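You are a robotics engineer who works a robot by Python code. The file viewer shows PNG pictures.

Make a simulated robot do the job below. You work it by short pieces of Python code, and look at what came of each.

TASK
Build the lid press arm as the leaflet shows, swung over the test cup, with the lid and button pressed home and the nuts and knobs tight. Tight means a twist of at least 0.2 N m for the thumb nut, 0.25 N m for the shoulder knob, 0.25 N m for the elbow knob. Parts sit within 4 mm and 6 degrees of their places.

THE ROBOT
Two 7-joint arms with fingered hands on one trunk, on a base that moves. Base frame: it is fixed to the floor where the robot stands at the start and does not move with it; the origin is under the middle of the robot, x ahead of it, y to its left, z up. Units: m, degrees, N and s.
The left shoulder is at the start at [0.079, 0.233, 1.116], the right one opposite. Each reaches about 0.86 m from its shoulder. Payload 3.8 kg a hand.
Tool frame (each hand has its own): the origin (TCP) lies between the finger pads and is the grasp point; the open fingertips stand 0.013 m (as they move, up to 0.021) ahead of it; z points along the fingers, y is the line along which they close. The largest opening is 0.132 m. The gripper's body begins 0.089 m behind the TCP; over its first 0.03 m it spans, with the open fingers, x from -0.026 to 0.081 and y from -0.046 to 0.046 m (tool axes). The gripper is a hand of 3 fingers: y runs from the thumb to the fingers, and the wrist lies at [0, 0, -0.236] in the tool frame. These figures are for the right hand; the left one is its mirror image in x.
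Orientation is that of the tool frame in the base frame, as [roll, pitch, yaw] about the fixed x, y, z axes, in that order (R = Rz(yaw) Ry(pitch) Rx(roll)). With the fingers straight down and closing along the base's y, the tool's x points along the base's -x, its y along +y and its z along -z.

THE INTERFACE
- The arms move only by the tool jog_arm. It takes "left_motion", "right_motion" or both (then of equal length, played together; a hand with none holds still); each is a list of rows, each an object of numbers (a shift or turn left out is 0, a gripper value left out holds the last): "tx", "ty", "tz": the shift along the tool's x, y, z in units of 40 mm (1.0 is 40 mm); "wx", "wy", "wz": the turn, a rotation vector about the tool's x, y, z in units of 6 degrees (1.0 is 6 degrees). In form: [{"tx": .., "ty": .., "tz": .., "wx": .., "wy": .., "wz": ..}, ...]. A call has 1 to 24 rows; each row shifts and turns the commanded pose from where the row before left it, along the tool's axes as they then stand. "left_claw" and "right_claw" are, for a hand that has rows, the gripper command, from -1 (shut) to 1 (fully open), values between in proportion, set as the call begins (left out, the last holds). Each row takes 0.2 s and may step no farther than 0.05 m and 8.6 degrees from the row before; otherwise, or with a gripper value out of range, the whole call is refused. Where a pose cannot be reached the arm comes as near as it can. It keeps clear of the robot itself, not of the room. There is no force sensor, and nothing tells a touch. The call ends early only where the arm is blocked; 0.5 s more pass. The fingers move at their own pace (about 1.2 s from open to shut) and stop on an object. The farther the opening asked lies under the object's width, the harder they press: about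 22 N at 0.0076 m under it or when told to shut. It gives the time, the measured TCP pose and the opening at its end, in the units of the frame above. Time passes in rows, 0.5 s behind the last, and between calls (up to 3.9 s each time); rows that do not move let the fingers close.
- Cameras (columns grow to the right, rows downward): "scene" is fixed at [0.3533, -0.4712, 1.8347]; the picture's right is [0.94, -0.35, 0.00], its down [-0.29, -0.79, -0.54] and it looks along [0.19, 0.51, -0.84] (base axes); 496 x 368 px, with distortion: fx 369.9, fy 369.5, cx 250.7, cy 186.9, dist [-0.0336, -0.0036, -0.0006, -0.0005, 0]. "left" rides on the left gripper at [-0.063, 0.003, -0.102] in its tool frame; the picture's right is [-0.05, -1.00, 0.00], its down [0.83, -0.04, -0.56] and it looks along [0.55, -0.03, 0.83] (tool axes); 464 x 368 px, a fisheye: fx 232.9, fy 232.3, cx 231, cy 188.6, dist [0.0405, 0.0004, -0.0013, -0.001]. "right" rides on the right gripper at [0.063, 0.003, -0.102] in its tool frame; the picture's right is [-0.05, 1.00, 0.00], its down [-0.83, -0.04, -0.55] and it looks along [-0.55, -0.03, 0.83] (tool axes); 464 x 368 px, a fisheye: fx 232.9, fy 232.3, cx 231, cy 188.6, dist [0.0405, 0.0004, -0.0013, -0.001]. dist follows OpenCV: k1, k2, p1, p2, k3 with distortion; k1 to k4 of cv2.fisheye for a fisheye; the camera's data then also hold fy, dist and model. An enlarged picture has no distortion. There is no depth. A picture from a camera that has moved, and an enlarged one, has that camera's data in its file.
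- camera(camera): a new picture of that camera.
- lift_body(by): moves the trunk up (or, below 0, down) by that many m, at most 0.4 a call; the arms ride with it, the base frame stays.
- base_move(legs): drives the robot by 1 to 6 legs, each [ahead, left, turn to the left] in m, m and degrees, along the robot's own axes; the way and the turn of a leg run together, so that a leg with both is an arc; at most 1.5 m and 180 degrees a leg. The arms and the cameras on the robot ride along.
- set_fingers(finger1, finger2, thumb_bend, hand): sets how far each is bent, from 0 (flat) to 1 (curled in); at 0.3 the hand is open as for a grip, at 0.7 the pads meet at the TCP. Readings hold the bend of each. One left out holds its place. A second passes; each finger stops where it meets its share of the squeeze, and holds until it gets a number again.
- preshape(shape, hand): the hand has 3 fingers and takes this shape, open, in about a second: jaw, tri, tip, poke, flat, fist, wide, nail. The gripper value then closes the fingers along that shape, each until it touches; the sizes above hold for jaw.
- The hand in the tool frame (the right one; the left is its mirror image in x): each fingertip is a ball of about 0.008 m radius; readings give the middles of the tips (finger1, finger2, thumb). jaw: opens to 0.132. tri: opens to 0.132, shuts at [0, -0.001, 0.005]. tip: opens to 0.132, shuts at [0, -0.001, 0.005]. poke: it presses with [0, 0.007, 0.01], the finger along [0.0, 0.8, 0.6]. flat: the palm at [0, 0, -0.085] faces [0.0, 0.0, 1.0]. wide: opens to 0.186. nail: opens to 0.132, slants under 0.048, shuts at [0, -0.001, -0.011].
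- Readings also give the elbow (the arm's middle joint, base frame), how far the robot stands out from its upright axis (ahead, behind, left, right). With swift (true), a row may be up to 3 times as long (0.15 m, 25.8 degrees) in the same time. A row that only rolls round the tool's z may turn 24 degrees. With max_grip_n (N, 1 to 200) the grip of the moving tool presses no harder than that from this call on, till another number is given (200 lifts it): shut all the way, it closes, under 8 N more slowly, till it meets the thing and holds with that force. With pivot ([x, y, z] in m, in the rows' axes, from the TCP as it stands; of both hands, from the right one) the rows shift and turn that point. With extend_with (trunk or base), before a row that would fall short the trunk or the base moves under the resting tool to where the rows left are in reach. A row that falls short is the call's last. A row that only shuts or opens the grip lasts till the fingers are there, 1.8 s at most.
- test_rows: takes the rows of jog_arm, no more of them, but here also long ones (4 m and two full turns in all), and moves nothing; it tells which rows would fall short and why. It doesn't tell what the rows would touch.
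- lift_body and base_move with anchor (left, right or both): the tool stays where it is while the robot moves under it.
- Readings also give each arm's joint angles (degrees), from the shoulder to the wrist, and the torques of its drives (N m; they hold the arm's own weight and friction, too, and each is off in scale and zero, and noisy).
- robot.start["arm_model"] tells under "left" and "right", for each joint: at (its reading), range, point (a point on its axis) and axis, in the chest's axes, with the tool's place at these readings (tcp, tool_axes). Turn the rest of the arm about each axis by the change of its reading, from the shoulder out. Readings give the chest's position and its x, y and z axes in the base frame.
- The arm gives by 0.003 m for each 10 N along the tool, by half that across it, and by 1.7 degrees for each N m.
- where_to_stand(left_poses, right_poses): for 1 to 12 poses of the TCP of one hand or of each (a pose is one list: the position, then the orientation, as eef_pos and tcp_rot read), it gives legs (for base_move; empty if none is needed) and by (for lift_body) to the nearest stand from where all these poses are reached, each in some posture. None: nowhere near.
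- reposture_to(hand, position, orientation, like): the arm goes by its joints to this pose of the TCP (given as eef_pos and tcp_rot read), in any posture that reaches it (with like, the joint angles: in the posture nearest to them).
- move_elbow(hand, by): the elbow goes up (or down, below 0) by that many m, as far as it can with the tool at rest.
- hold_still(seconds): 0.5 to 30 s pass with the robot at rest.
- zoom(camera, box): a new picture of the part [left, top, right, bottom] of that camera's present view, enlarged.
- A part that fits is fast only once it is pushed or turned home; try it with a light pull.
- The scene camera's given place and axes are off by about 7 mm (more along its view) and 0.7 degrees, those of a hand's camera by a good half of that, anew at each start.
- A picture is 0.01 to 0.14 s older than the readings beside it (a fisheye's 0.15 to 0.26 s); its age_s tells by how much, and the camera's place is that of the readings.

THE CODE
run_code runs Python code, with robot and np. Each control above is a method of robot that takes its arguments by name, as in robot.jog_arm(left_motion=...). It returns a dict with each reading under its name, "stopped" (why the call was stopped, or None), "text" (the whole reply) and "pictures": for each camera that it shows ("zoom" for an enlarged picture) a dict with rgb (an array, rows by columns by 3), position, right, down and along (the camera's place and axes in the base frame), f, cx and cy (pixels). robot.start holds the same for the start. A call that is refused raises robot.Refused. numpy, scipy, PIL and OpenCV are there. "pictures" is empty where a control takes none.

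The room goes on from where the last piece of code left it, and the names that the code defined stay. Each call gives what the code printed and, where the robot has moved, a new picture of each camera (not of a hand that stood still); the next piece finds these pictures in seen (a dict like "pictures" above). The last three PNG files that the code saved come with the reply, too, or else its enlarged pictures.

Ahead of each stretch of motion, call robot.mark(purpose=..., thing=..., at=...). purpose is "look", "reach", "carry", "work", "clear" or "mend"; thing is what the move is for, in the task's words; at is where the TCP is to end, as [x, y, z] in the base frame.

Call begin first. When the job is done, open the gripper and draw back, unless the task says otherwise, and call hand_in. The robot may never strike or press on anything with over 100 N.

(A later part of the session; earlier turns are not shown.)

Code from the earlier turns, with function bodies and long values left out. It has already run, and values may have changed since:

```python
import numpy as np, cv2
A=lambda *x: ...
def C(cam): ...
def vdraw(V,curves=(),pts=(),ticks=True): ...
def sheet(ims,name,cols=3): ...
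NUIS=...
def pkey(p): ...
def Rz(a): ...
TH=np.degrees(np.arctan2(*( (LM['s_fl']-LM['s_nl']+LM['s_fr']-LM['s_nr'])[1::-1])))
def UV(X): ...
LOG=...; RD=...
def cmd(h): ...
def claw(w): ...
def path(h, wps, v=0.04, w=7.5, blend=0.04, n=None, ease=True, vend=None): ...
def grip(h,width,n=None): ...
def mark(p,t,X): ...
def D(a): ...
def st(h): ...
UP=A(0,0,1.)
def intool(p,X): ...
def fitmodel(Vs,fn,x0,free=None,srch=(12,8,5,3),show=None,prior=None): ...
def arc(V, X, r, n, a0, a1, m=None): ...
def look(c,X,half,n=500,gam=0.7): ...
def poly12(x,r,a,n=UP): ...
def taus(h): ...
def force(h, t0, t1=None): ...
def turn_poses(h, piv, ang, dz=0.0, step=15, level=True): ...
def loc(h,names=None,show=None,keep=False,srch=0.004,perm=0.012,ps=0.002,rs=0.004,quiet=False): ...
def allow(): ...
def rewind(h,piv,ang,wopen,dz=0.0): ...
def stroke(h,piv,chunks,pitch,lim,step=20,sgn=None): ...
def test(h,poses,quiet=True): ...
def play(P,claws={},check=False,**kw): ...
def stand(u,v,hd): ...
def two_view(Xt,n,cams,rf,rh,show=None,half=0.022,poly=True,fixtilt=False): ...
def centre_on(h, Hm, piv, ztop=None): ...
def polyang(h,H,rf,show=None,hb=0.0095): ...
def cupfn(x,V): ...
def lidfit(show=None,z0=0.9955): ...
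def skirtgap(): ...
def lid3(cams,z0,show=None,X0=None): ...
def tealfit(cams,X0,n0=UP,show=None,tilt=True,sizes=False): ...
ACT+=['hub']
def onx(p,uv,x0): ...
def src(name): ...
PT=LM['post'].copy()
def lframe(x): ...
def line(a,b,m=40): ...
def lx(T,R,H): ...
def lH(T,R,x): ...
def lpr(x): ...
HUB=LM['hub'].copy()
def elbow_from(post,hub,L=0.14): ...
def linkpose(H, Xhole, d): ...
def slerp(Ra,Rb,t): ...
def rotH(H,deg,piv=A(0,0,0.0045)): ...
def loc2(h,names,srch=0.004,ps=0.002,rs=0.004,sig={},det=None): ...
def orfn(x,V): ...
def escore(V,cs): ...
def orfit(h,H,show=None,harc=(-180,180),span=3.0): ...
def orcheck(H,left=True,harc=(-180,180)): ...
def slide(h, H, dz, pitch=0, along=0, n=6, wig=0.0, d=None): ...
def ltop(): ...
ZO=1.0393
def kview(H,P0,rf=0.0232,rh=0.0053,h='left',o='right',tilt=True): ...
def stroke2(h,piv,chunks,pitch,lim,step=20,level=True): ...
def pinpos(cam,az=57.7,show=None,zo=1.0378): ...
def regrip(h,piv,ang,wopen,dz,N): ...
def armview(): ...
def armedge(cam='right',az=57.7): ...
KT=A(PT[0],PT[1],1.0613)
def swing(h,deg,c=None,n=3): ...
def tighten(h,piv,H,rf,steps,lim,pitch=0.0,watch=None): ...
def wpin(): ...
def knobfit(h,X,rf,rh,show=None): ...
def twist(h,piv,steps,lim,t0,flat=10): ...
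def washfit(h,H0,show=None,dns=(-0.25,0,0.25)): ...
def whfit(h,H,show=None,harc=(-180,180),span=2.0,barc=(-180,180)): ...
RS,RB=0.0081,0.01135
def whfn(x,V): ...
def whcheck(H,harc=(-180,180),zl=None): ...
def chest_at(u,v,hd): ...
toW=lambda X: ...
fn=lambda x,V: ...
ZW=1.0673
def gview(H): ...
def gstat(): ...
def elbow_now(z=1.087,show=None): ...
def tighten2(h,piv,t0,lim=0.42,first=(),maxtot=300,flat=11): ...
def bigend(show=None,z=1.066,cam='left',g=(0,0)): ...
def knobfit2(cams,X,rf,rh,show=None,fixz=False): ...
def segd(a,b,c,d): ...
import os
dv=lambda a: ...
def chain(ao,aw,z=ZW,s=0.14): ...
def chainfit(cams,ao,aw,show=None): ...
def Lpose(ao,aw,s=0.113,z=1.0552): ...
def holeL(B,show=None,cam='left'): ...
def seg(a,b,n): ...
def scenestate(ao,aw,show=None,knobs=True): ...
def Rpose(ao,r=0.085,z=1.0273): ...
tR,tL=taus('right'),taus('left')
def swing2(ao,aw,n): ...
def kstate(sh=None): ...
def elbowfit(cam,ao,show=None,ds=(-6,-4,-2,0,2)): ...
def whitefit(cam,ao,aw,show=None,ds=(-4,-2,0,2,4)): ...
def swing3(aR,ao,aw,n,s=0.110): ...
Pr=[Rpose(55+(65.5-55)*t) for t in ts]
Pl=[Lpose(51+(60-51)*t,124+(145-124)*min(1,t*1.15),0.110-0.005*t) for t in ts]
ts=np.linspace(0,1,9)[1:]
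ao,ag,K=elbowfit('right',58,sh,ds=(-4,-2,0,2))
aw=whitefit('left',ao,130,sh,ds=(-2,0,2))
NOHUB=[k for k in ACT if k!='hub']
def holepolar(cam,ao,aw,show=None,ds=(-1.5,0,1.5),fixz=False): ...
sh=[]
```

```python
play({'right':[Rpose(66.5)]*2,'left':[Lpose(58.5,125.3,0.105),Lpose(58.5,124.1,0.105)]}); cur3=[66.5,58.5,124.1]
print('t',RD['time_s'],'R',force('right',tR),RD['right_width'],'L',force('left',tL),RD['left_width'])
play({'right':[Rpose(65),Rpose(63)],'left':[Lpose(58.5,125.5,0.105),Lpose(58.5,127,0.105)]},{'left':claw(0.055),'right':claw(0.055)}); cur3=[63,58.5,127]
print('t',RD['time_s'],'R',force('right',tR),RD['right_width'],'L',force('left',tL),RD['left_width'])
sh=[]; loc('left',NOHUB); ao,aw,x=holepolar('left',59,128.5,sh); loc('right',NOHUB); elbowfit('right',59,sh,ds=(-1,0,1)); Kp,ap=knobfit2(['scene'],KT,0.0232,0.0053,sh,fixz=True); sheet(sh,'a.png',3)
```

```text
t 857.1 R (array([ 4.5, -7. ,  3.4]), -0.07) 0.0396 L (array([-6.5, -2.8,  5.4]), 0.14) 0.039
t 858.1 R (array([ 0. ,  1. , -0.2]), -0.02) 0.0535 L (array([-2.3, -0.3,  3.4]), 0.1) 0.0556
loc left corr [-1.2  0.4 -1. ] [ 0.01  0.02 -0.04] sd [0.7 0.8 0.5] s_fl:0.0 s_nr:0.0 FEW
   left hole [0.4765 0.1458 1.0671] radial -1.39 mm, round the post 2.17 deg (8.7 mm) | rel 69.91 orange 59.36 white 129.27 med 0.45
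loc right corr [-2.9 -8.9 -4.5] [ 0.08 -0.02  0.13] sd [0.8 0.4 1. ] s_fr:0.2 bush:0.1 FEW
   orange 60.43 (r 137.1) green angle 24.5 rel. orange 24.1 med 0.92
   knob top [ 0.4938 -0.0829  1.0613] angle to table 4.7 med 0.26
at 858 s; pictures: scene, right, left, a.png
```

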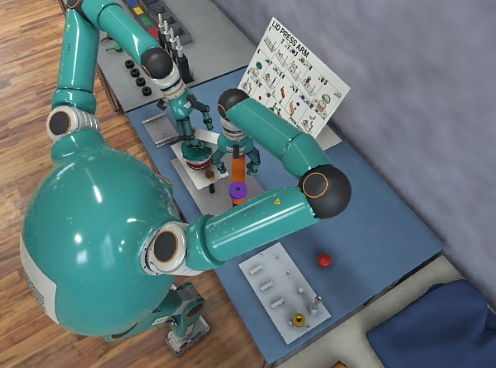

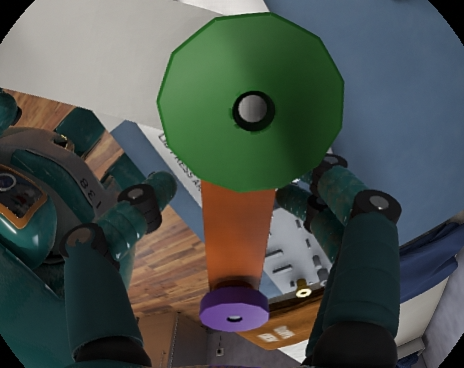

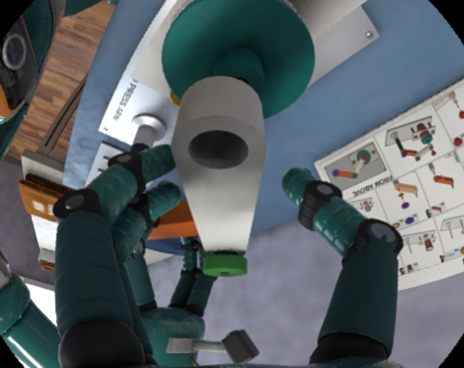

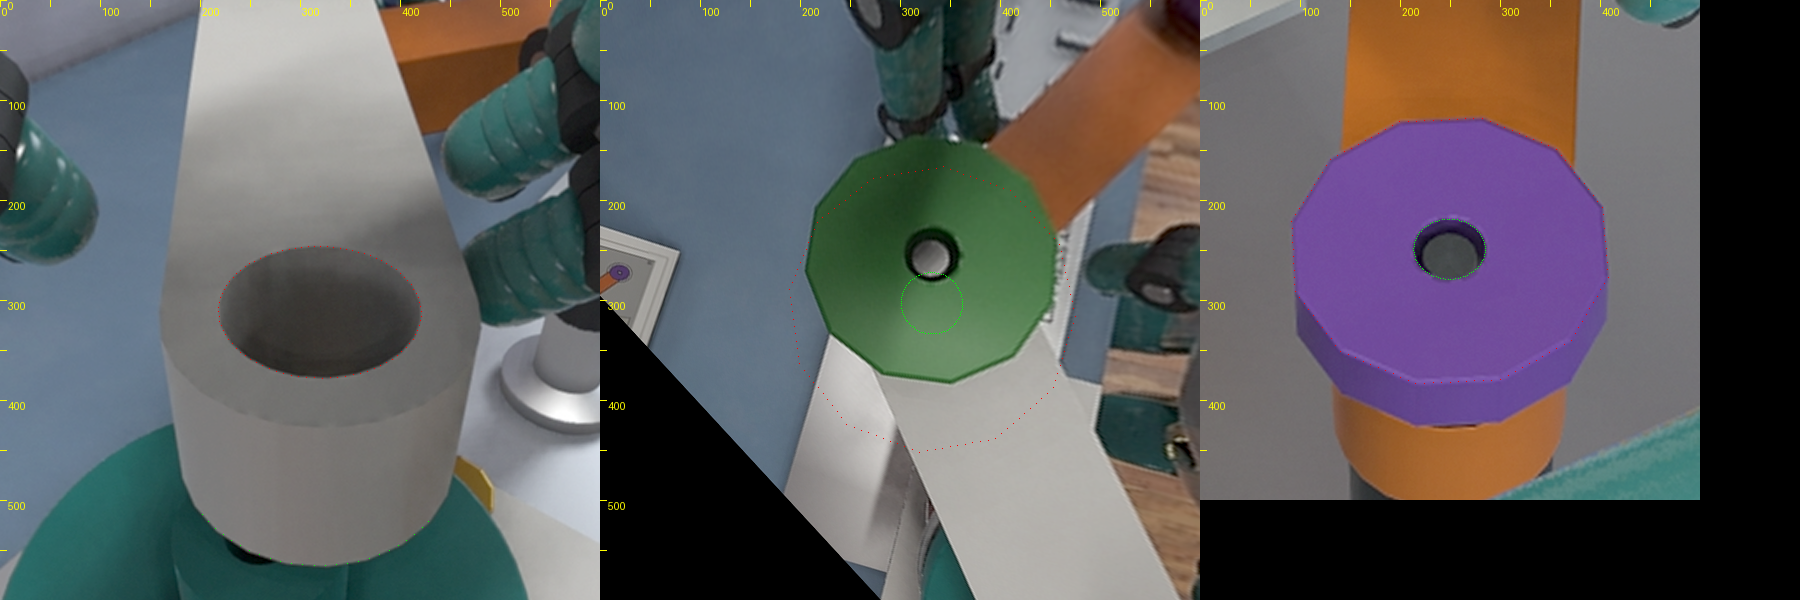

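```python
NUIS.pop(pkey(C('right')),None)
sh=[]
# elbow angle from the two links' edges in the right camera
V1=look('right',chain(59,0,ZO,0)-dv(59)*0.07,0.05,n=600); V2=look('right',chain(59,129,ZW,0.045),0.04,n=600); V3=look('right',chain(59,0,1.0853,0),0.026,n=500)
V1['tag']='o';V2['tag']='w';V3['tag']='k'
def relfn(x,V):
    E=A(x[0],x[1],0); do=dv(np.degrees(x[2])); dw=dv(np.degrees(x[3]))
    if V['tag']=='o':
        e=np.cross(UP,do); P=E+UP*(ZO+x[5]); return [line(P-do*0.04+e*s*0.018,P-do*0.105+e*s*0.018) for s in (1,-1)]
    if V['tag']=='w':
        e=np.cross(UP,dw); P=E+UP*(ZW+x[5]); return [line(P+dw*0.033+e*s*0.018,P+dw*0.07+e*s*0.018) for s in (1,-1)]
    return [poly12(E+UP*(1.0853+x[5]),0.0194,np.degrees(x[4]),UP),arc(V,E+UP*(1.0853+x[5]),0.0043,UP,-180,180)]
E=chain(59.4,0,0,0)
x,m=fitmodel([V1,V2,V3],relfn,[E[0],E[1],np.radians(59.4),np.radians(129.2),np.radians(5+TH),0],srch=(22,14,8,5,3),show=sh)
print('orange',np.degrees(x[2]),'white',np.degrees(x[3]),'rel',np.degrees(x[3]-x[2]),'green rel white',(np.degrees(x[4]-x[3])-TH)%30,'dz',x[5],m)
# teal disc in the left camera
V=look('left',HUB-UP*0.02,0.06,n=600)
fn=lambda y,V:[arc(V,y[:3],y[3],UP,-120,120)]
y,m=fitmodel([V],fn,[*(HUB-UP*0.02),0.043],free=[1,1,0,1],srch=(22,14,8,5,3),show=sh); print(UV(y[:3]),y[3],m)
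sheet(sh,'a.png',3)
```

```text
orange 59.00573483716687 white 129.4660012163718 rel 70.46026637920494 green rel white 27.887486157167217 dz 0.0002477508785986275 0.505299608184125
[0.4846 0.1487 0.9979] 0.045320734896571006 0.29661567785923826
at 858 s; pictures: a.png
```

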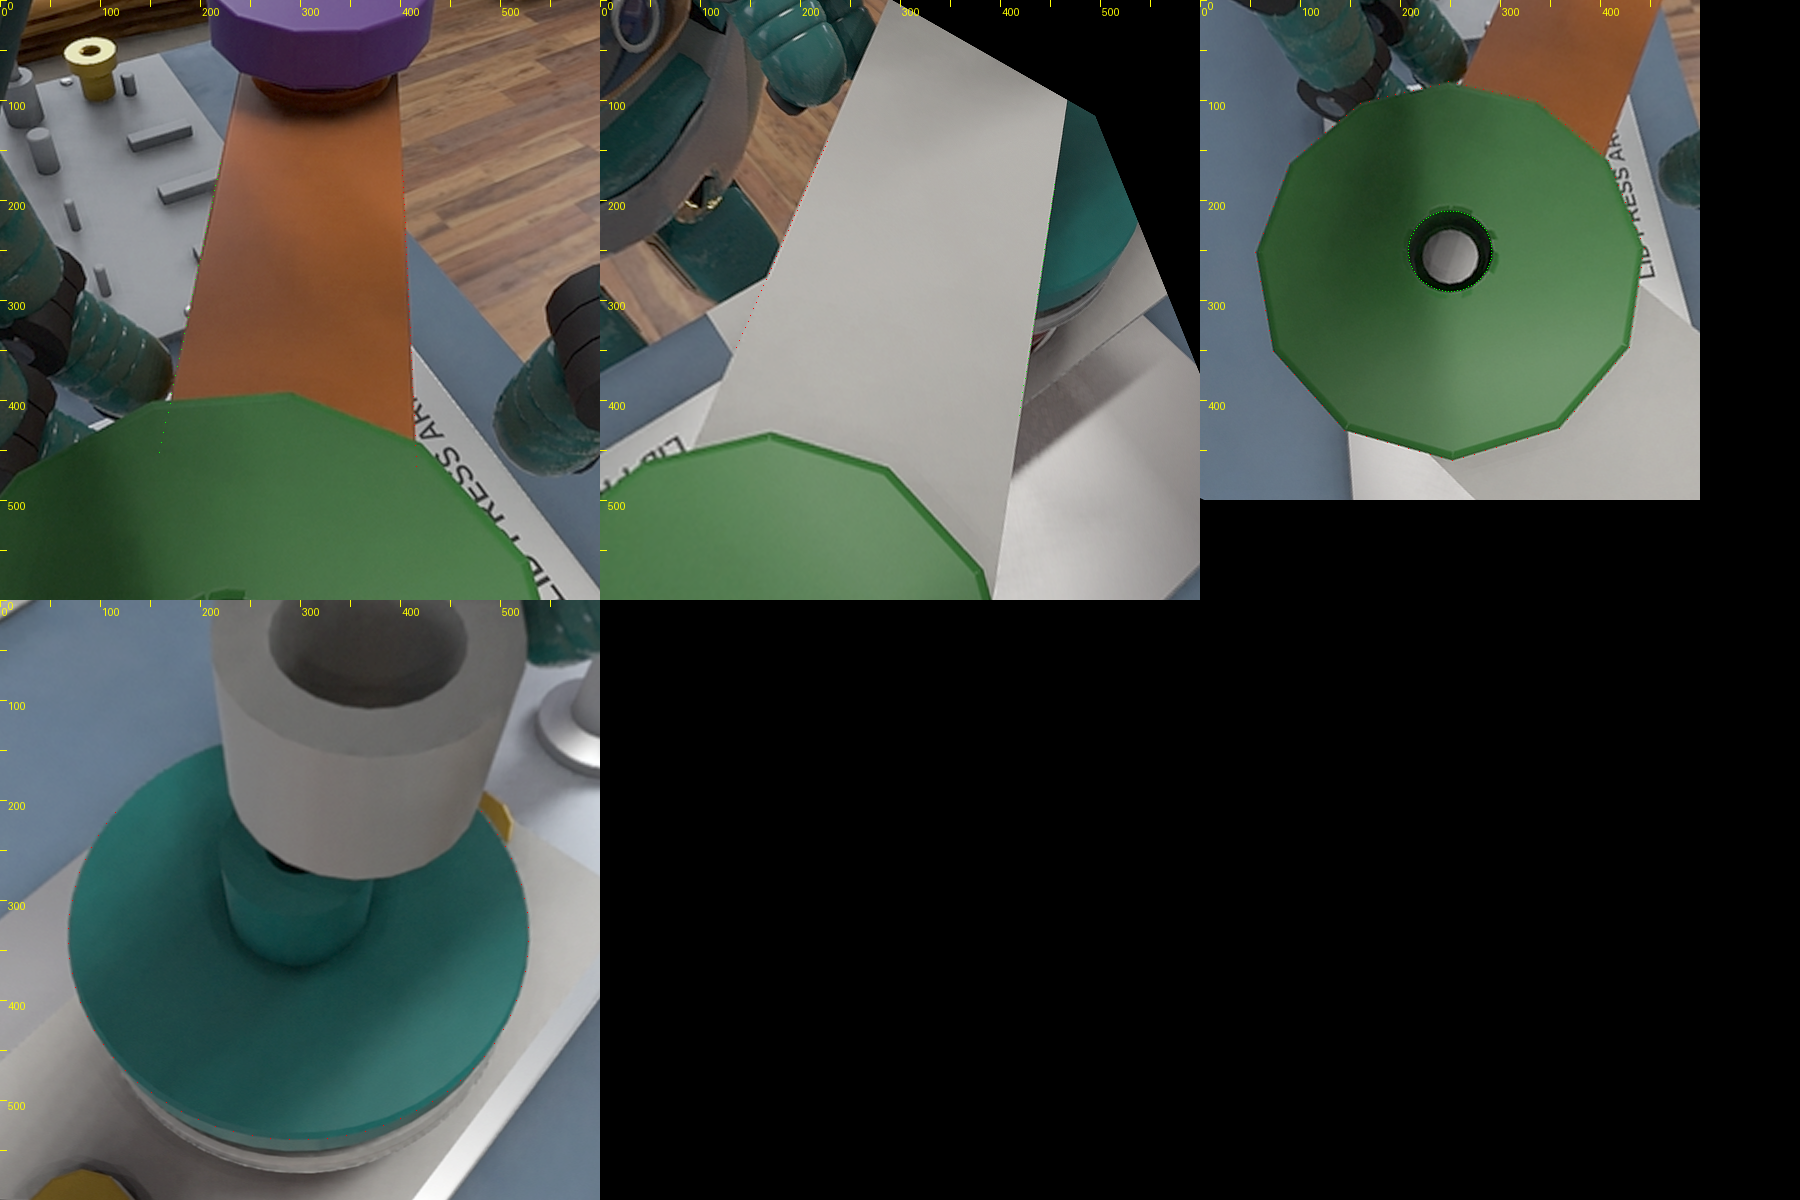

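```python
def relangle(ao,aw,show=None):
    V1=look('right',chain(ao,0,ZO,0)-dv(ao)*0.07,0.05,n=600); V2=look('right',chain(ao,aw,ZW,0.045),0.04,n=600); V3=look('right',chain(ao,0,1.0853,0),0.026,n=500)
    V1['tag']='o';V2['tag']='w';V3['tag']='k'; rs=[]
    for d in (-1,0,1):
        E=chain(ao+d,0,0,0); rs.append(fitmodel([V1,V2,V3],relfn,[E[0],E[1],np.radians(ao+d),np.radians(aw+d),np.radians(5+TH),0],srch=(22,14,8,5,3)))
    x,m=max(rs,key=lambda r:sum(escore(V,relfn(r[0],V)) for V in (V1,V2,V3)))
    if show is not None: show+=[vdraw(V,relfn(x,V)) for V in (V1,V2,V3)]
    print('orange %.2f white %.2f rel %.2f green rel white %.1f rel orange %.1f dz %.4f med %.2f'%(np.degrees(x[2]),np.degrees(x[3]),np.degrees(x[3]-x[2]),(np.degrees(x[4]-x[3])-TH)%30,(np.degrees(x[4]-x[2])-TH)%30,x[5],m))
play({'right':[Rpose(a) for a in (64,65,66,66.5,66.5,66.5)],'left':[Lpose(58.5,a,0.105) for a in (126.5,125.5,124.5,123.5,122.8,122.5)]},{'left':claw(0.0365),'right':claw(0.0365)})
print('t',RD['time_s'],'R',force('right',tR),RD['right_width'],'L',force('left',tL),RD['left_width'])
play({'right':[Rpose(64.5),Rpose(62)],'left':[Lpose(58.5,124.5,0.105),Lpose(58.5,126.5,0.105)]},{'left':claw(0.055),'right':claw(0.055)}); cur3=[62,58.5,126.5]
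sh=[]; relangle(58.8,127.8,sh); loc('left',NOHUB); ao,aw,x=holepolar('left',58.8,127.8,sh); Kp,ap=knobfit2(['scene'],KT,0.0232,0.0053,sh,fixz=True); sheet(sh,'a.png',3)
```

```text
t 859.8 R (array([ 4.2, -6.2,  4.7]), -0.1) 0.04 L (array([-6. , -1.2,  5.9]), 0.01) 0.039
orange 58.80 white 127.51 rel 68.71 green rel white 28.1 rel orange 6.8 dz 0.0013 med 0.50
loc left corr [-1.6 -0.5 -0. ] [-0.03  0.03  0.06] sd [0.7 0.8 0.5] s_fl:0.0 s_nr:0.0 FEW
   left hole [0.4794 0.147  1.0679] radial -0.46 mm, round the post 1.42 deg (5.7 mm) | rel 69.25 orange 58.94 white 128.19 med 0.50
   knob top [ 0.4938 -0.0829  1.0613] angle to table 4.3 med 0.25
at 861 s; pictures: scene, a.png
```

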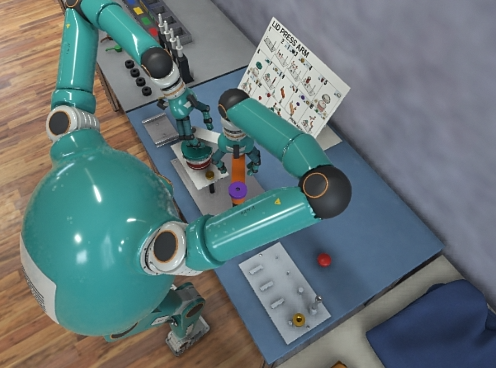

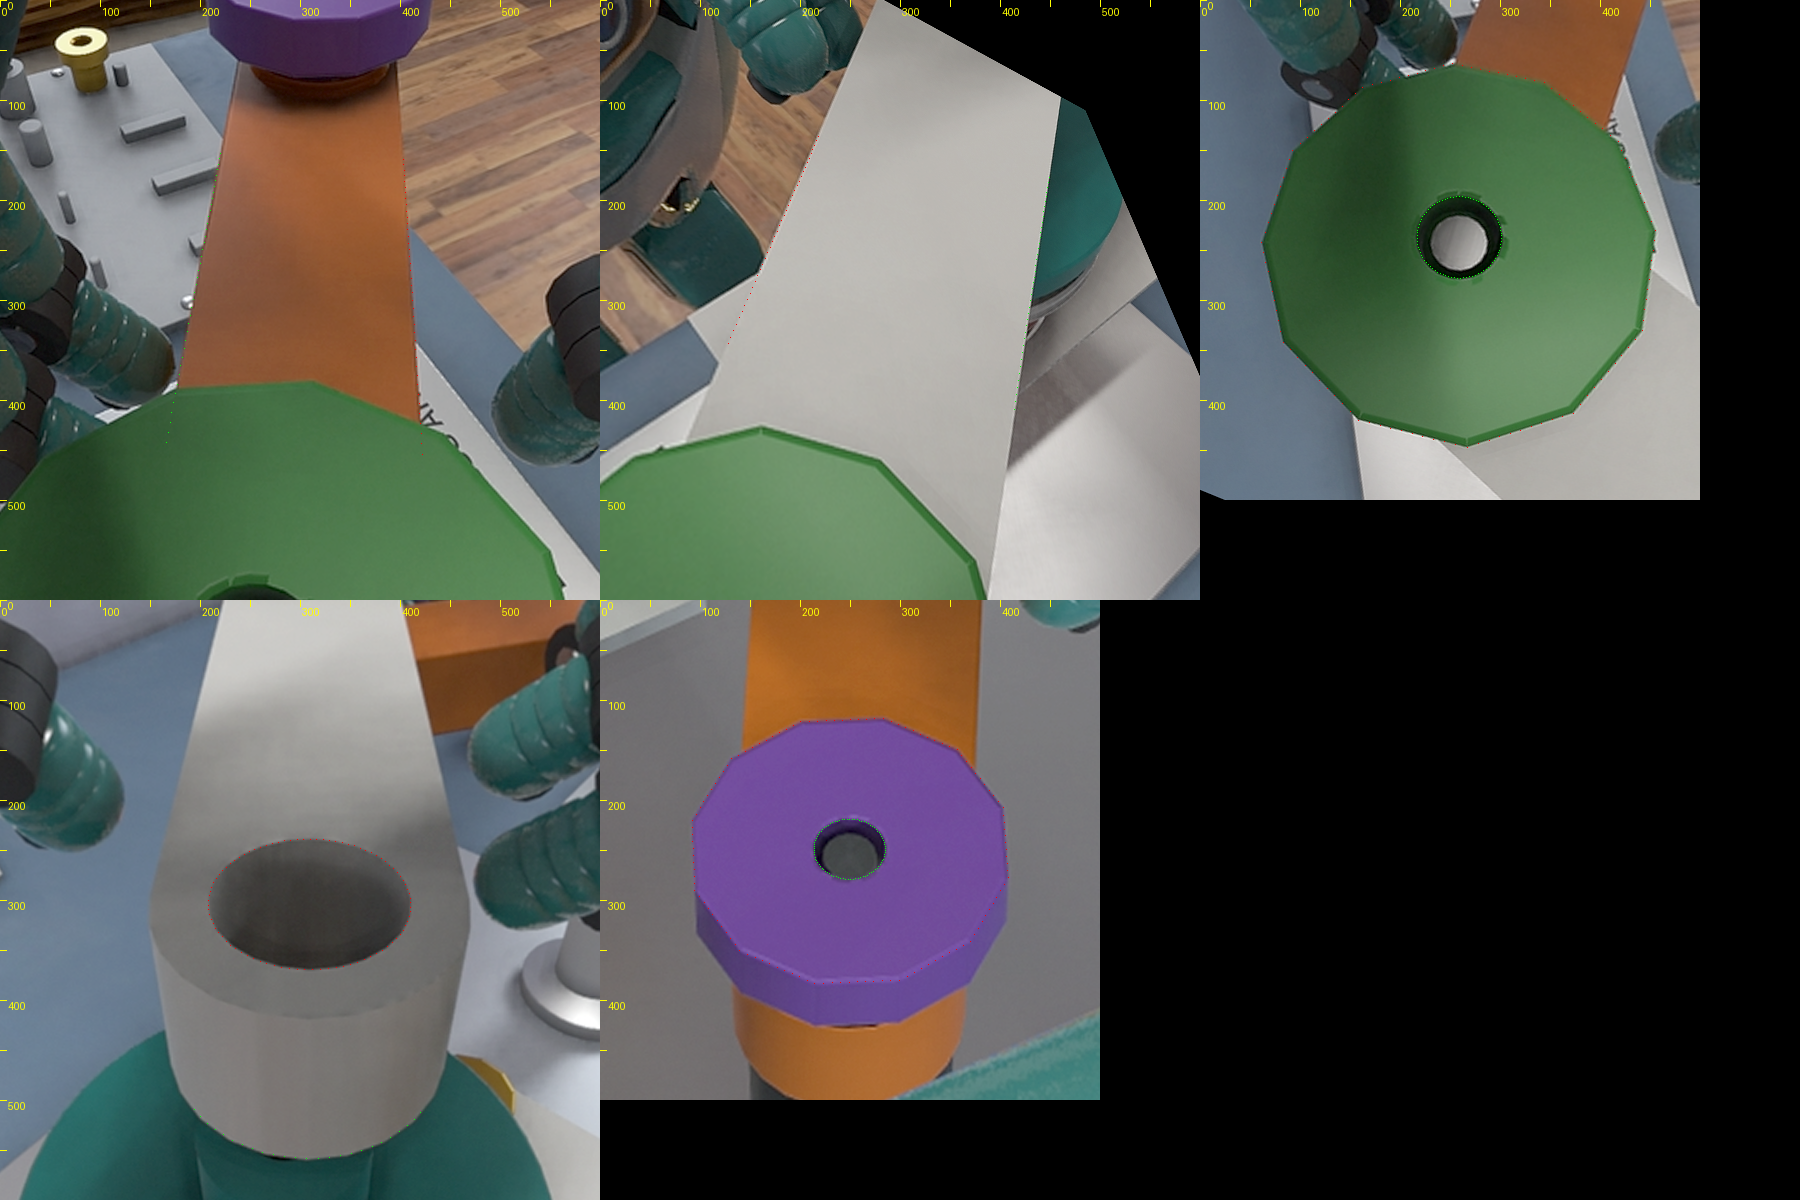

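```python
print(intool(C('left'),x).round(1))
pivR=A(0,0.0018,0.005)
Rk=D(124.3); Xk=KT+UP*0.0-Rk@A(0,pivR[1],-0.003)
x0,r0=cmd('right')
Pr=path('right',[(A(x0[0],x0[1],1.088),r0),(A(Xk[0],Xk[1],1.088),Rk),(Xk+UP*0.004,Rk)],v=0.025,w=8,blend=0.018)
test('right',Pr); print(len(Pr))
mark('mend','shoulder knob',Xk)
play({'right':Pr,'left':[Lpose(58.5+0.4*t,126.5+1.5*t,0.105) for t in (0.5,1)]},{'right':claw(0.064)})
st('right'); st('left')
sh=[]; Hm,ang=knobfit('right',KT,0.0232,0.0053,sh); xx=holeL(chain(58.9,128),sh); sheet(sh,'a.png',3)
```

```text
[-27.3   3.6 -20.6]
14
right t 864.0 uvz [ 0.4918 -0.0848  1.0633] rpy [179.9   0.1 124.2] | meas-cmd mm [-0.5 -0.8  1. ] deg [-0.05 -0.12 -0.15] | w 0.0632
   q [141.5, 82.9, -76.8, 137.7, 129.9, -90.3, 64.0] tau [11.07, -0.79, 2.12, -4.12, -0.17, 0.12, -0.01] elbow [ 0.516 -0.383  1.279] tips [[12.1, 40.0, 4.2], [-12.2, 39.8, 5.4], [0.2, -41.1, 3.6]]
left t 864.0 uvz [0.5003 0.1206 1.0617] rpy [-179.7  -25.2  -52.2] | meas-cmd mm [ 0.5 -0.4  2. ] deg [ 0.  -0.3 -0.1] | w 0.0551
   q [144.3, 72.5, -83.4, 136.6, -67.0, 60.5, 121.9] tau [8.73, 0.16, 5.03, -2.45, -0.19, -0.31, -0.01] elbow [0.362 0.488 1.297] tips [[-12.1, 36.5, 5.5], [12.7, 35.7, 5.4], [0.0, -36.5, 4.0]]
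   knob top [ 0.4934 -0.0834  1.0636] angle to hand 1.9, to table 6.0, med 0.31 [ 0.3  2.1 -0.2]
   hole seen at [0.4815 0.1477 1.0686] minus expected [1.6 0.5 1.3] med 0.25 in tool [-26.9  -1.9 -20.2]
at 864 s; pictures: scene, right, left, a.png
```

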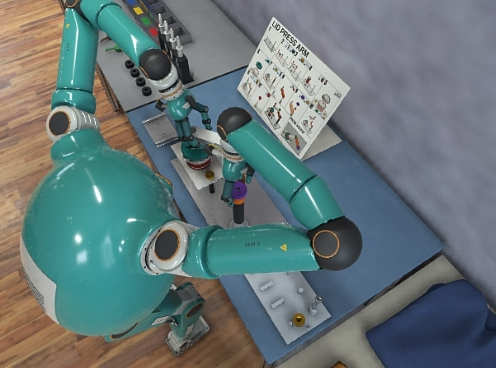

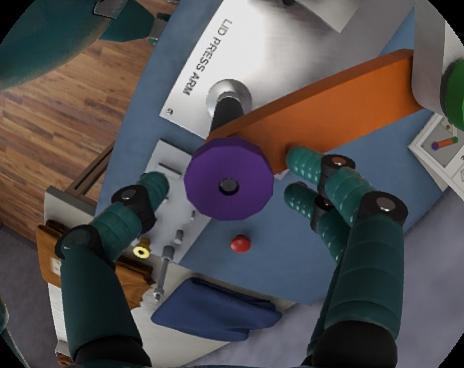

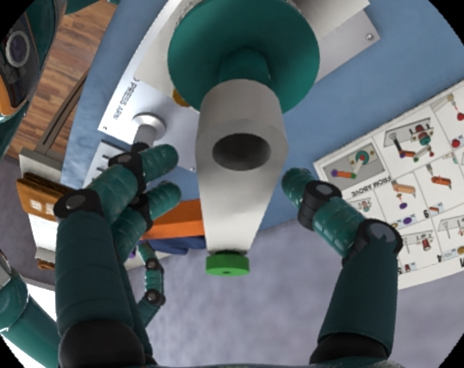

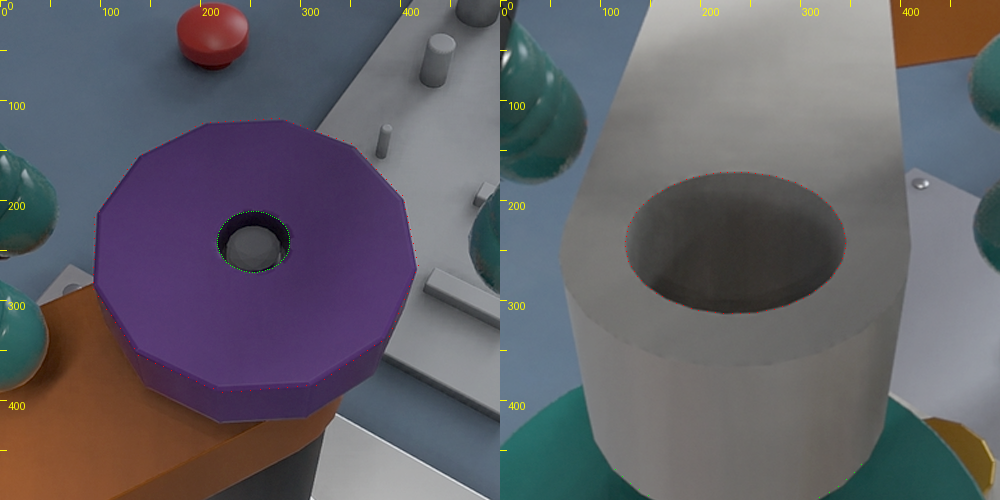

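```python
X,R=cmd('right'); Xn=X+R@A(0.0003,0.0003,0.0028); Rn=Rz(0.8)@R
mark('work','shoulder knob',Xn)
play({'right':[(Xn,Rn)],'left':[cmd('left')]},{'left':claw(0.0362)},max_grip_n=40)
grip('right',0.0365,40); tR=taus('right'); tL=taus('left'); print('w',RD['right_width'],RD['left_width'],tR)
def tighten3(h,piv,t0,lim,steps,flat=11):
    sg=-1 if h=='left' else 1; idle=-0.05 if h=='left' else 0.0; tot=0
    for a in steps:
        play({h:turn_poses(h,piv,a,step=10)}); t=taus(h); F=force(h,t0); tot+=a; tq=sg*(t[6]-idle)
        print('t',RD['time_s'],'turned',tot,'j7',RD[h+'_joint angles'][6],'twist %.2f'%tq,F,'w',RD[h+'_width'],'| L',force('left',tL)[0],(A(RD['left_fingertips'])[:,1]*1000).round(1))
        if tq>lim: return 'tight'
        if np.hypot(*F[0][:2])>flat: return 'side load'
    return 'open'
res=tighten3('right',pivR,tR,0.62,[12,10,8,7,6,5,5,5,5,5])
print(res)
play({'right':turn_poses('right',pivR,-2)},{'right':claw(0.062)})
sh=[]; Hm,ang=knobfit('right',KT,0.0232,0.0053,sh); loc('left',NOHUB); ao,aw,x=holepolar('left',58.5,127.4,sh); sheet(sh,'a.png',3)
```

```text
w 0.0364 0.0339 [10.87 -1.22  2.1  -4.23 -0.33  0.38  0.03]
t 867.0 turned 12 j7 74.9 twist -0.02 (array([1.1, 0.9, 0.6]), -0.05) w 0.0353 | L [ 0.3 -0.5 -0.6] [ 26.9  26.2 -27.1]
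t 867.8 turned 22 j7 84.7 twist -0.04 (array([ 1.6,  1. , -1. ]), -0.07) w 0.0361 | L [ 0.7 -0.6 -1.6] [ 26.9  26.2 -27.1]
t 868.5 turned 30 j7 91.9 twist 0.03 (array([ 1.2,  1.4, -3. ]), -0.01) w 0.0368 | L [ 0.9 -0.7 -1.3] [ 26.9  26.2 -27.1]
t 869.5 turned 37 j7 98.7 twist -0.02 (array([ 1.6,  1.1, -3.2]), -0.04) w 0.0358 | L [ 0.6 -0.6 -1.3] [ 26.9  26.2 -27.1]
t 870.2 turned 43 j7 104.9 twist 0.12 (array([ 0.3,  0.2, -4.7]), 0.09) w 0.0367 | L [ 0.4 -0.4 -1.1] [ 26.9  26.2 -27.1]
t 870.9 turned 48 j7 109.4 twist 0.01 (array([ 1.5,  1.8, -3.1]), -0.02) w 0.0347 | L [ 0.  -0.3 -0.2] [ 26.9  26.2 -27.1]
t 871.4 turned 53 j7 114.5 twist -0.03 (array([ 1.1,  2. , -2.5]), -0.05) w 0.0347 | L [ 0.2 -0.3 -0.3] [ 26.9  26.2 -27.1]
t 871.8 turned 58 j7 119.2 twist 0.02 (array([ 1.7,  1.6, -2.7]), -0.01) w 0.0347 | L [ 0.5 -0.3 -0.5] [ 26.9  26.2 -27.1]
t 872.5 turned 63 j7 124.4 twist -0.09 (array([3.9, 3.2, 0.9]), -0.12) w 0.0359 | L [ 0.6 -0.9 -1.1] [ 26.9  26.2 -27.1]
t 873.3 turned 68 j7 128.5 twist 0.04 (array([ 0.8,  0.2, -1.2]), 0.01) w 0.0366 | L [-0.5  0.6  0.1] [ 26.9  26.2 -27.1]
open
   knob top [ 0.4937 -0.0836  1.0604] angle to hand 0.5, to table 29.5, med 0.54 [-1.8  2.7 -2.1]
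loc left corr [-1.4 -0.3 -1.1] [-0.01  0.03  0.13] sd [0.7 0.8 0.5] s_fl:0.0 s_nr:0.0 FEW
   left hole [0.4778 0.145  1.0676] radial -2.29 mm, round the post 1.85 deg (7.4 mm) | rel 70.56 orange 58.72 white 129.28 med 0.52
at 874 s; pictures: scene, right, left, a.png
```

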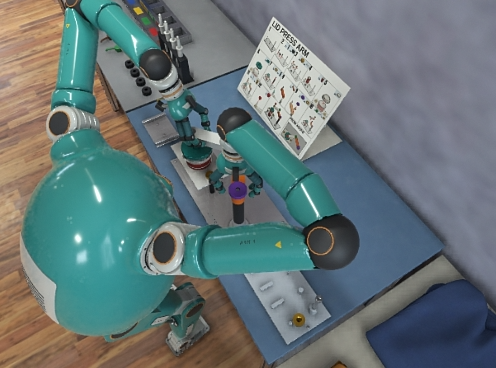

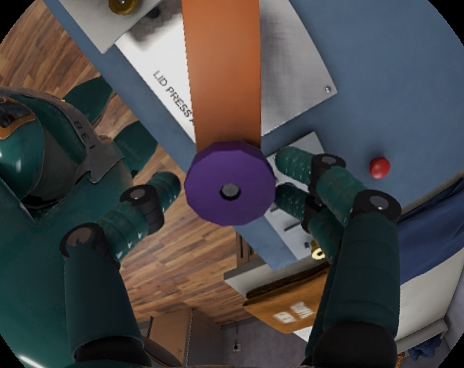

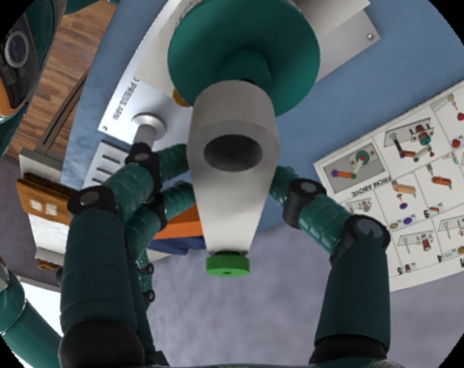

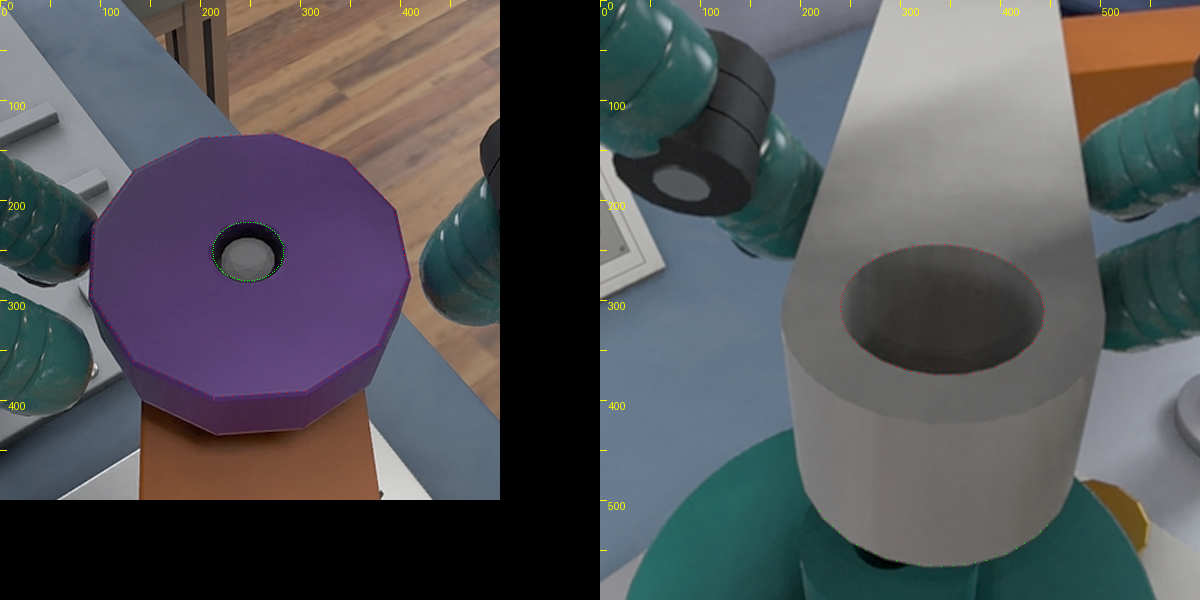

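```python
sh=[]
def postdepth(cam,show=None,K=None,rf=0.0232,rh=0.0053,rp=0.004):
    K=KT if K is None else K
    V0=look(cam,K,rf*1.6,n=500); f0=lambda x,V:[poly12(x[:3],rf,np.degrees(x[3]),UP),arc(V,x[:3],rh,UP,-180,180)]
    x,m=max([fitmodel([V0],f0,[*(K+UP*dz),np.radians(a)],srch=(14,8,5,3)) for dz in (-0.002,0.002) for a in (0,10,20)],key=lambda r:escore(V0,f0(r[0],V0)))
    V=look(cam,x[:3],0.009,n=500,gam=0.55)
    fn=lambda y,V:[arc(V,A(y[0],y[1],x[2]),rh,UP,-180,180),arc(V,A(y[0],y[1],x[2]-y[2]),y[3],UP,100,260)]
    y,m2=max([fitmodel([V],fn,[x[0],x[1],d,rp],srch=(14,8,5,3)) for d in (0.001,0.002,0.003,0.004)],key=lambda r:escore(V,fn(r[0],V)))
    if show is not None: show.append(vdraw(V,fn(y,V)))
    print('   ',cam,'knob top z %.4f, post top %.2f mm below it, r %.2f'%(x[2],y[2]*1000,y[3]*1000),'med %.2f'%m2); return y[2]
postdepth('right',sh); postdepth('scene',sh)
sh.append(look('scene',KT-UP*0.015,0.04,n=500)['rgb']); sh.append(look('right',KT-UP*0.012,0.04,n=500)['rgb']); sh.append(look('left',KT-UP*0.012,0.05,n=500)['rgb'])
sheet(sh,'a.png',3); print(sorted(os.listdir('pics'))[-8:],len(os.listdir('pics')))
for L in LOG:
    if 400<L.get('time_s',0)<530: print('%.1f L %.4f R %.4f'%(L['time_s'],L['left_width'],L['right_width']),UV(A(L['left_eef_pos'])).round(3),L['left_joint angles'][6],L['left_joint torques'][6],'|',UV(A(L['right_eef_pos'])).round(4),L['right_joint angles'][6],L['right_joint torques'][6])
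```

```text
right knob top z 1.0604, post top 2.21 mm below it, r 4.04 med 0.51
    scene knob top z 1.0615, post top 2.00 mm below it, r 4.08 med 0.88
['996_zoom.json', '996_zoom.png', '997_zoom.json', '997_zoom.png', '998_zoom.json', '998_zoom.png', '999_zoom.json', '999_zoom.png'] 10068
402.1 L 0.0634 R 0.0536 [0.55  0.467 0.883] 68.4 -0.13 | [ 0.4936 -0.2673  0.8803] -91.5 -0.04
403.8 L 0.0634 R 0.0400 [0.55  0.465 0.856] 69.0 0.02 | [ 0.4952 -0.2681  0.8629] -90.7 0.0
404.0 L 0.0634 R 0.0403 [0.55  0.465 0.856] 69.0 -0.07 | [ 0.495  -0.268   0.8628] -90.5 -0.01
405.8 L 0.0398 R 0.0240 [0.55  0.465 0.856] 69.0 -0.04 | [ 0.4957 -0.2667  0.8629] -90.5 -0.04
407.0 L 0.0398 R 0.0233 [0.55  0.463 0.885] 68.6 -0.05 | [ 0.4943 -0.266   0.8746] -90.9 -0.02
408.5 L 0.0398 R 0.0233 [0.55  0.464 0.884] 68.6 -0.03 | [ 0.4944 -0.266   0.8745] -90.9 -0.06
412.4 L 0.0398 R 0.0229 [0.507 0.16  1.11 ] 147.4 -0.09 | [ 0.4953 -0.088   1.0776] -72.5 -0.11
413.7 L 0.0398 R 0.0229 [0.507 0.16  1.11 ] 147.4 -0.01 | [ 0.4938 -0.0875  1.0578] -71.7 0.03
414.3 L 0.0398 R 0.0229 [0.507 0.16  1.11 ] 147.4 0.0 | [ 0.4933 -0.0882  1.0543] -71.8 -0.01
415.6 L 0.0398 R 0.0498 [0.507 0.16  1.11 ] 147.4 -0.02 | [ 0.4934 -0.0881  1.0545] -71.8 -0.02
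418.5 L 0.0398 R 0.0503 [ 0.491 -0.082  1.083] 163.4 -0.03 | [ 0.4696 -0.2691  1.0352] -129.5 -0.06
419.4 L 0.0398 R 0.0503 [ 0.494 -0.082  1.077] 164.0 -0.03 | [ 0.4696 -0.2692  1.0351] -129.5 -0.04
420.5 L 0.0398 R 0.0503 [ 0.494 -0.082  1.072] 164.2 -0.03 | [ 0.4696 -0.2693  1.0351] -129.5 -0.04
421.1 L 0.0398 R 0.0503 [ 0.494 -0.083  1.069] 164.4 0.05 | [ 0.4696 -0.2692  1.0351] -129.5 -0.02
421.7 L 0.0403 R 0.0503 [ 0.494 -0.083  1.066] 164.4 0.01 | [ 0.4694 -0.2688  1.0353] -129.5 0.02
422.3 L 0.0406 R 0.0503 [ 0.494 -0.083  1.064] 164.5 -0.05 | [ 0.4692 -0.2689  1.0354] -129.5 -0.01
423.6 L 0.0409 R 0.0503 [ 0.495 -0.083  1.064] 78.1 -0.16 | [ 0.4695 -0.2688  1.0353] -129.5 -0.04
426.5 L 0.0406 R 0.0503 [ 0.493 -0.084  1.063] -158.6 -0.11 | [ 0.4693 -0.269   1.0355] -129.3 -0.03
427.1 L 0.0438 R 0.0503 [ 0.494 -0.084  1.063] -159.2 -0.01 | [ 0.4695 -0.2692  1.0352] -129.3 0.0
430.7 L 0.0571 R 0.0503 [ 0.494 -0.083  1.062] 153.5 -0.12 | [ 0.4697 -0.2692  1.0351] -129.4 -0.04
432.1 L 0.0404 R 0.0503 [ 0.493 -0.082  1.063] 153.3 -0.06 | [ 0.4696 -0.2692  1.0352] -129.4 -0.01
435.9 L 0.0390 R 0.0503 [ 0.492 -0.084  1.062] -159.1 -0.04 | [ 0.4696 -0.2693  1.0352] -129.3 -0.03
436.6 L 0.0440 R 0.0503 [ 0.494 -0.083  1.062] -158.9 -0.04 | [ 0.4696 -0.2693  1.0352] -129.3 0.0
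440.2 L 0.0572 R 0.0503 [ 0.495 -0.085  1.061] 153.9 -0.09 | [ 0.4696 -0.2693  1.035 ] -129.4 0.03
441.7 L 0.0403 R 0.0503 [ 0.493 -0.083  1.061] 153.6 -0.06 | [ 0.4698 -0.269   1.0352] -129.4 -0.05
445.5 L 0.0381 R 0.0503 [ 0.493 -0.084  1.061] -158.8 -0.05 | [ 0.4696 -0.2693  1.035 ] -129.6 0.01
446.2 L 0.0424 R 0.0503 [ 0.493 -0.084  1.062] -158.7 0.04 | [ 0.4697 -0.2692  1.0351] -129.6 -0.01
449.8 L 0.0572 R 0.0503 [ 0.495 -0.084  1.064] 153.7 -0.08 | [ 0.4696 -0.2692  1.035 ] -129.4 -0.02
451.9 L 0.0392 R 0.0503 [ 0.495 -0.083  1.062] 153.6 0.0 | [ 0.4698 -0.269   1.0352] -129.4 -0.03
454.6 L 0.0386 R 0.0503 [ 0.494 -0.084  1.061] -40.9 -0.15 | [ 0.4694 -0.2688  1.0353] -129.4 -0.03
455.3 L 0.0386 R 0.0503 [ 0.494 -0.084  1.061] -69.7 -0.13 | [ 0.4696 -0.2688  1.0353] -129.4 -0.01
456.2 L 0.0385 R 0.0503 [ 0.493 -0.084  1.062] -99.2 -0.13 | [ 0.4696 -0.2687  1.0354] -129.4 -0.03
456.9 L 0.0382 R 0.0503 [ 0.494 -0.082  1.06 ] -129.3 -0.1 | [ 0.4698 -0.2689  1.035 ] -129.4 -0.06
457.7 L 0.0382 R 0.0503 [ 0.494 -0.082  1.06 ] -158.9 -0.1 | [ 0.4695 -0.2688  1.0353] -129.4 -0.06
459.4 L 0.0572 R 0.0503 [ 0.493 -0.083  1.06 ] -159.0 -0.09 | [ 0.4696 -0.2692  1.0351] -129.4 0.03
462.1 L 0.0572 R 0.0503 [ 0.495 -0.086  1.061] 70.2 -0.08 | [ 0.4697 -0.2695  1.0354] -129.4 0.0
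463.6 L 0.0397 R 0.0503 [ 0.495 -0.086  1.059] 70.0 -0.06 | [ 0.4698 -0.2695  1.0353] -129.4 0.0
465.0 L 0.0394 R 0.0503 [ 0.495 -0.086  1.06 ] 52.1 -0.05 | [ 0.4698 -0.2696  1.0352] -129.4 -0.03
465.8 L 0.0393 R 0.0503 [ 0.494 -0.085  1.059] 33.5 -0.13 | [ 0.4698 -0.2695  1.0353] -129.4 -0.01
466.6 L 0.0393 R 0.0503 [ 0.493 -0.085  1.059] 14.5 -0.13 | [ 0.4697 -0.2694  1.0353] -129.4 -0.03
467.3 L 0.0392 R 0.0503 [ 0.493 -0.085  1.059] -4.1 -0.15 | [ 0.4699 -0.2694  1.0353] -129.4 -0.03
468.0 L 0.0392 R 0.0503 [ 0.493 -0.085  1.059] -22.8 -0.15 | [ 0.4694 -0.2692  1.0354] -129.4 -0.01
468.8 L 0.0392 R 0.0503 [ 0.493 -0.084  1.058] -42.3 -0.16 | [ 0.4694 -0.2693  1.0352] -129.5 -0.02
470.5 L 0.0569 R 0.0503 [ 0.492 -0.086  1.058] -42.4 0.0 | [ 0.4697 -0.2695  1.0352] -129.5 -0.05
474.1 L 0.0569 R 0.0503 [0.56  0.016 1.057] 29.4 -0.12 | [ 0.4696 -0.2695  1.0356] -129.4 -0.04
475.4 L 0.0569 R 0.0503 [0.56  0.016 1.032] 29.6 -0.03 | [ 0.4697 -0.2694  1.0353] -129.4 0.0
476.9 L 0.0309 R 0.0503 [0.56  0.016 1.032] 29.6 0.03 | [ 0.4697 -0.2695  1.0352] -129.4 -0.01
477.9 L 0.0311 R 0.0503 [0.557 0.018 1.031] 31.8 0.02 | [ 0.4697 -0.2695  1.0353] -129.4 0.02
480.2 L 0.0311 R 0.0613 [0.557 0.018 1.031] 31.8 -0.02 | [ 0.4965 -0.0822  1.0855] -97.0 -0.04
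481.5 L 0.0311 R 0.0613 [0.557 0.018 1.031] 31.7 -0.02 | [ 0.4942 -0.084   1.0591] -94.9 -0.04
482.0 L 0.0311 R 0.0613 [0.557 0.018 1.031] 31.7 -0.05 | [ 0.4943 -0.0839  1.0577] -94.9 0.02
483.7 L 0.0311 R 0.0398 [0.557 0.018 1.031] 31.7 -0.03 | [ 0.4948 -0.0839  1.0575] -94.9 -0.05
484.8 L 0.0285 R 0.0368 [0.558 0.017 1.032] 31.7 -0.04 | [ 0.4956 -0.0853  1.061 ] -66.2 0.01
485.7 L 0.0294 R 0.0361 [0.56  0.019 1.033] 31.5 -0.07 | [ 0.4944 -0.0851  1.0607] -47.0 0.08
504.4 L 0.0297 R 0.0342 [0.561 0.02  1.034] 31.2 0.17 | [ 0.4942 -0.0848  1.0584] -27.8 0.12
505.6 L 0.0298 R 0.0342 [0.561 0.019 1.034] 31.1 0.15 | [ 0.4921 -0.0844  1.0593] -9.0 0.17
507.4 L 0.0465 R 0.0576 [0.557 0.017 1.033] 31.6 0.01 | [ 0.4937 -0.0873  1.0572] -8.6 -0.04
508.4 L 0.0464 R 0.0577 [0.557 0.017 1.033] 31.8 -0.05 | [ 0.4929 -0.0852  1.0559] -66.1 0.0
509.3 L 0.0327 R 0.0577 [0.559 0.018 1.031] 31.7 -0.04 | [ 0.4951 -0.0836  1.0588] -68.1 0.0
510.2 L 0.0314 R 0.0577 [0.558 0.02  1.033] 32.2 0.04 | [ 0.4952 -0.0833  1.0587] -68.1 -0.02
510.9 L 0.0314 R 0.0577 [0.558 0.019 1.033] 32.2 0.09 | [ 0.4952 -0.0832  1.0588] -68.1 -0.03
512.2 L 0.0307 R 0.0371 [0.558 0.018 1.033] 32.3 0.04 | [ 0.4952 -0.0834  1.0624] -68.4 0.0
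513.3 L 0.0315 R 0.0374 [0.558 0.018 1.033] 32.4 0.02 | [ 0.4976 -0.0836  1.0609] -44.5 0.06
514.2 L 0.0309 R 0.0371 [0.56  0.018 1.033] 32.2 0.05 | [ 0.4999 -0.0806  1.0606] -30.4 0.28
515.1 L 0.0312 R 0.0395 [0.556 0.018 1.034] 32.4 -0.03 | [ 0.4944 -0.0839  1.0609] -15.4 -0.09
516.0 L 0.0312 R 0.0370 [0.558 0.017 1.034] 32.2 0.04 | [ 0.4931 -0.0855  1.0605] -1.5 0.17
516.9 L 0.0312 R 0.0381 [0.559 0.018 1.034] 32.1 0.09 | [ 0.4971 -0.087   1.061 ] 12.9 0.14
518.0 L 0.0312 R 0.0575 [0.557 0.019 1.032] 32.2 -0.07 | [ 0.4936 -0.0843  1.0585] 13.5 -0.03
519.7 L 0.0315 R 0.0575 [0.555 0.021 1.033] 33.5 -0.06 | [ 0.4941 -0.0832  1.0579] -112.0 -0.03
521.1 L 0.0301 R 0.0575 [0.558 0.02  1.034] 32.8 0.02 | [ 0.4956 -0.084   1.0571] -115.9 -0.02
522.4 L 0.0301 R 0.0350 [0.557 0.02  1.032] 32.8 0.04 | [ 0.4942 -0.0843  1.0598] -116.2 0.14
523.6 L 0.0312 R 0.0343 [0.556 0.016 1.033] 32.7 0.06 | [ 0.4926 -0.0905  1.0604] -88.2 0.36
524.7 L 0.0299 R 0.0313 [0.556 0.015 1.033] 32.8 0.04 | [ 0.4853 -0.0952  1.0598] -59.5 0.32
525.6 L 0.0302 R 0.0275 [0.552 0.018 1.034] 33.0 -0.1 | [ 0.4817 -0.0925  1.0615] -38.5 -0.07
526.5 L 0.0318 R 0.0248 [0.554 0.018 1.036] 32.5 0.04 | [ 0.4779 -0.088   1.0622] -20.6 0.35
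527.4 L 0.0308 R 0.0152 [0.559 0.022 1.036] 32.3 0.07 | [ 0.4789 -0.0788  1.0707] -17.7 0.31
529.1 L 0.0318 R 0.0611 [0.559 0.019 1.036] 32.5 0.04 | [ 0.4833 -0.0862  1.0841] -17.5 0.05
at 874 s; pictures: a.png
```

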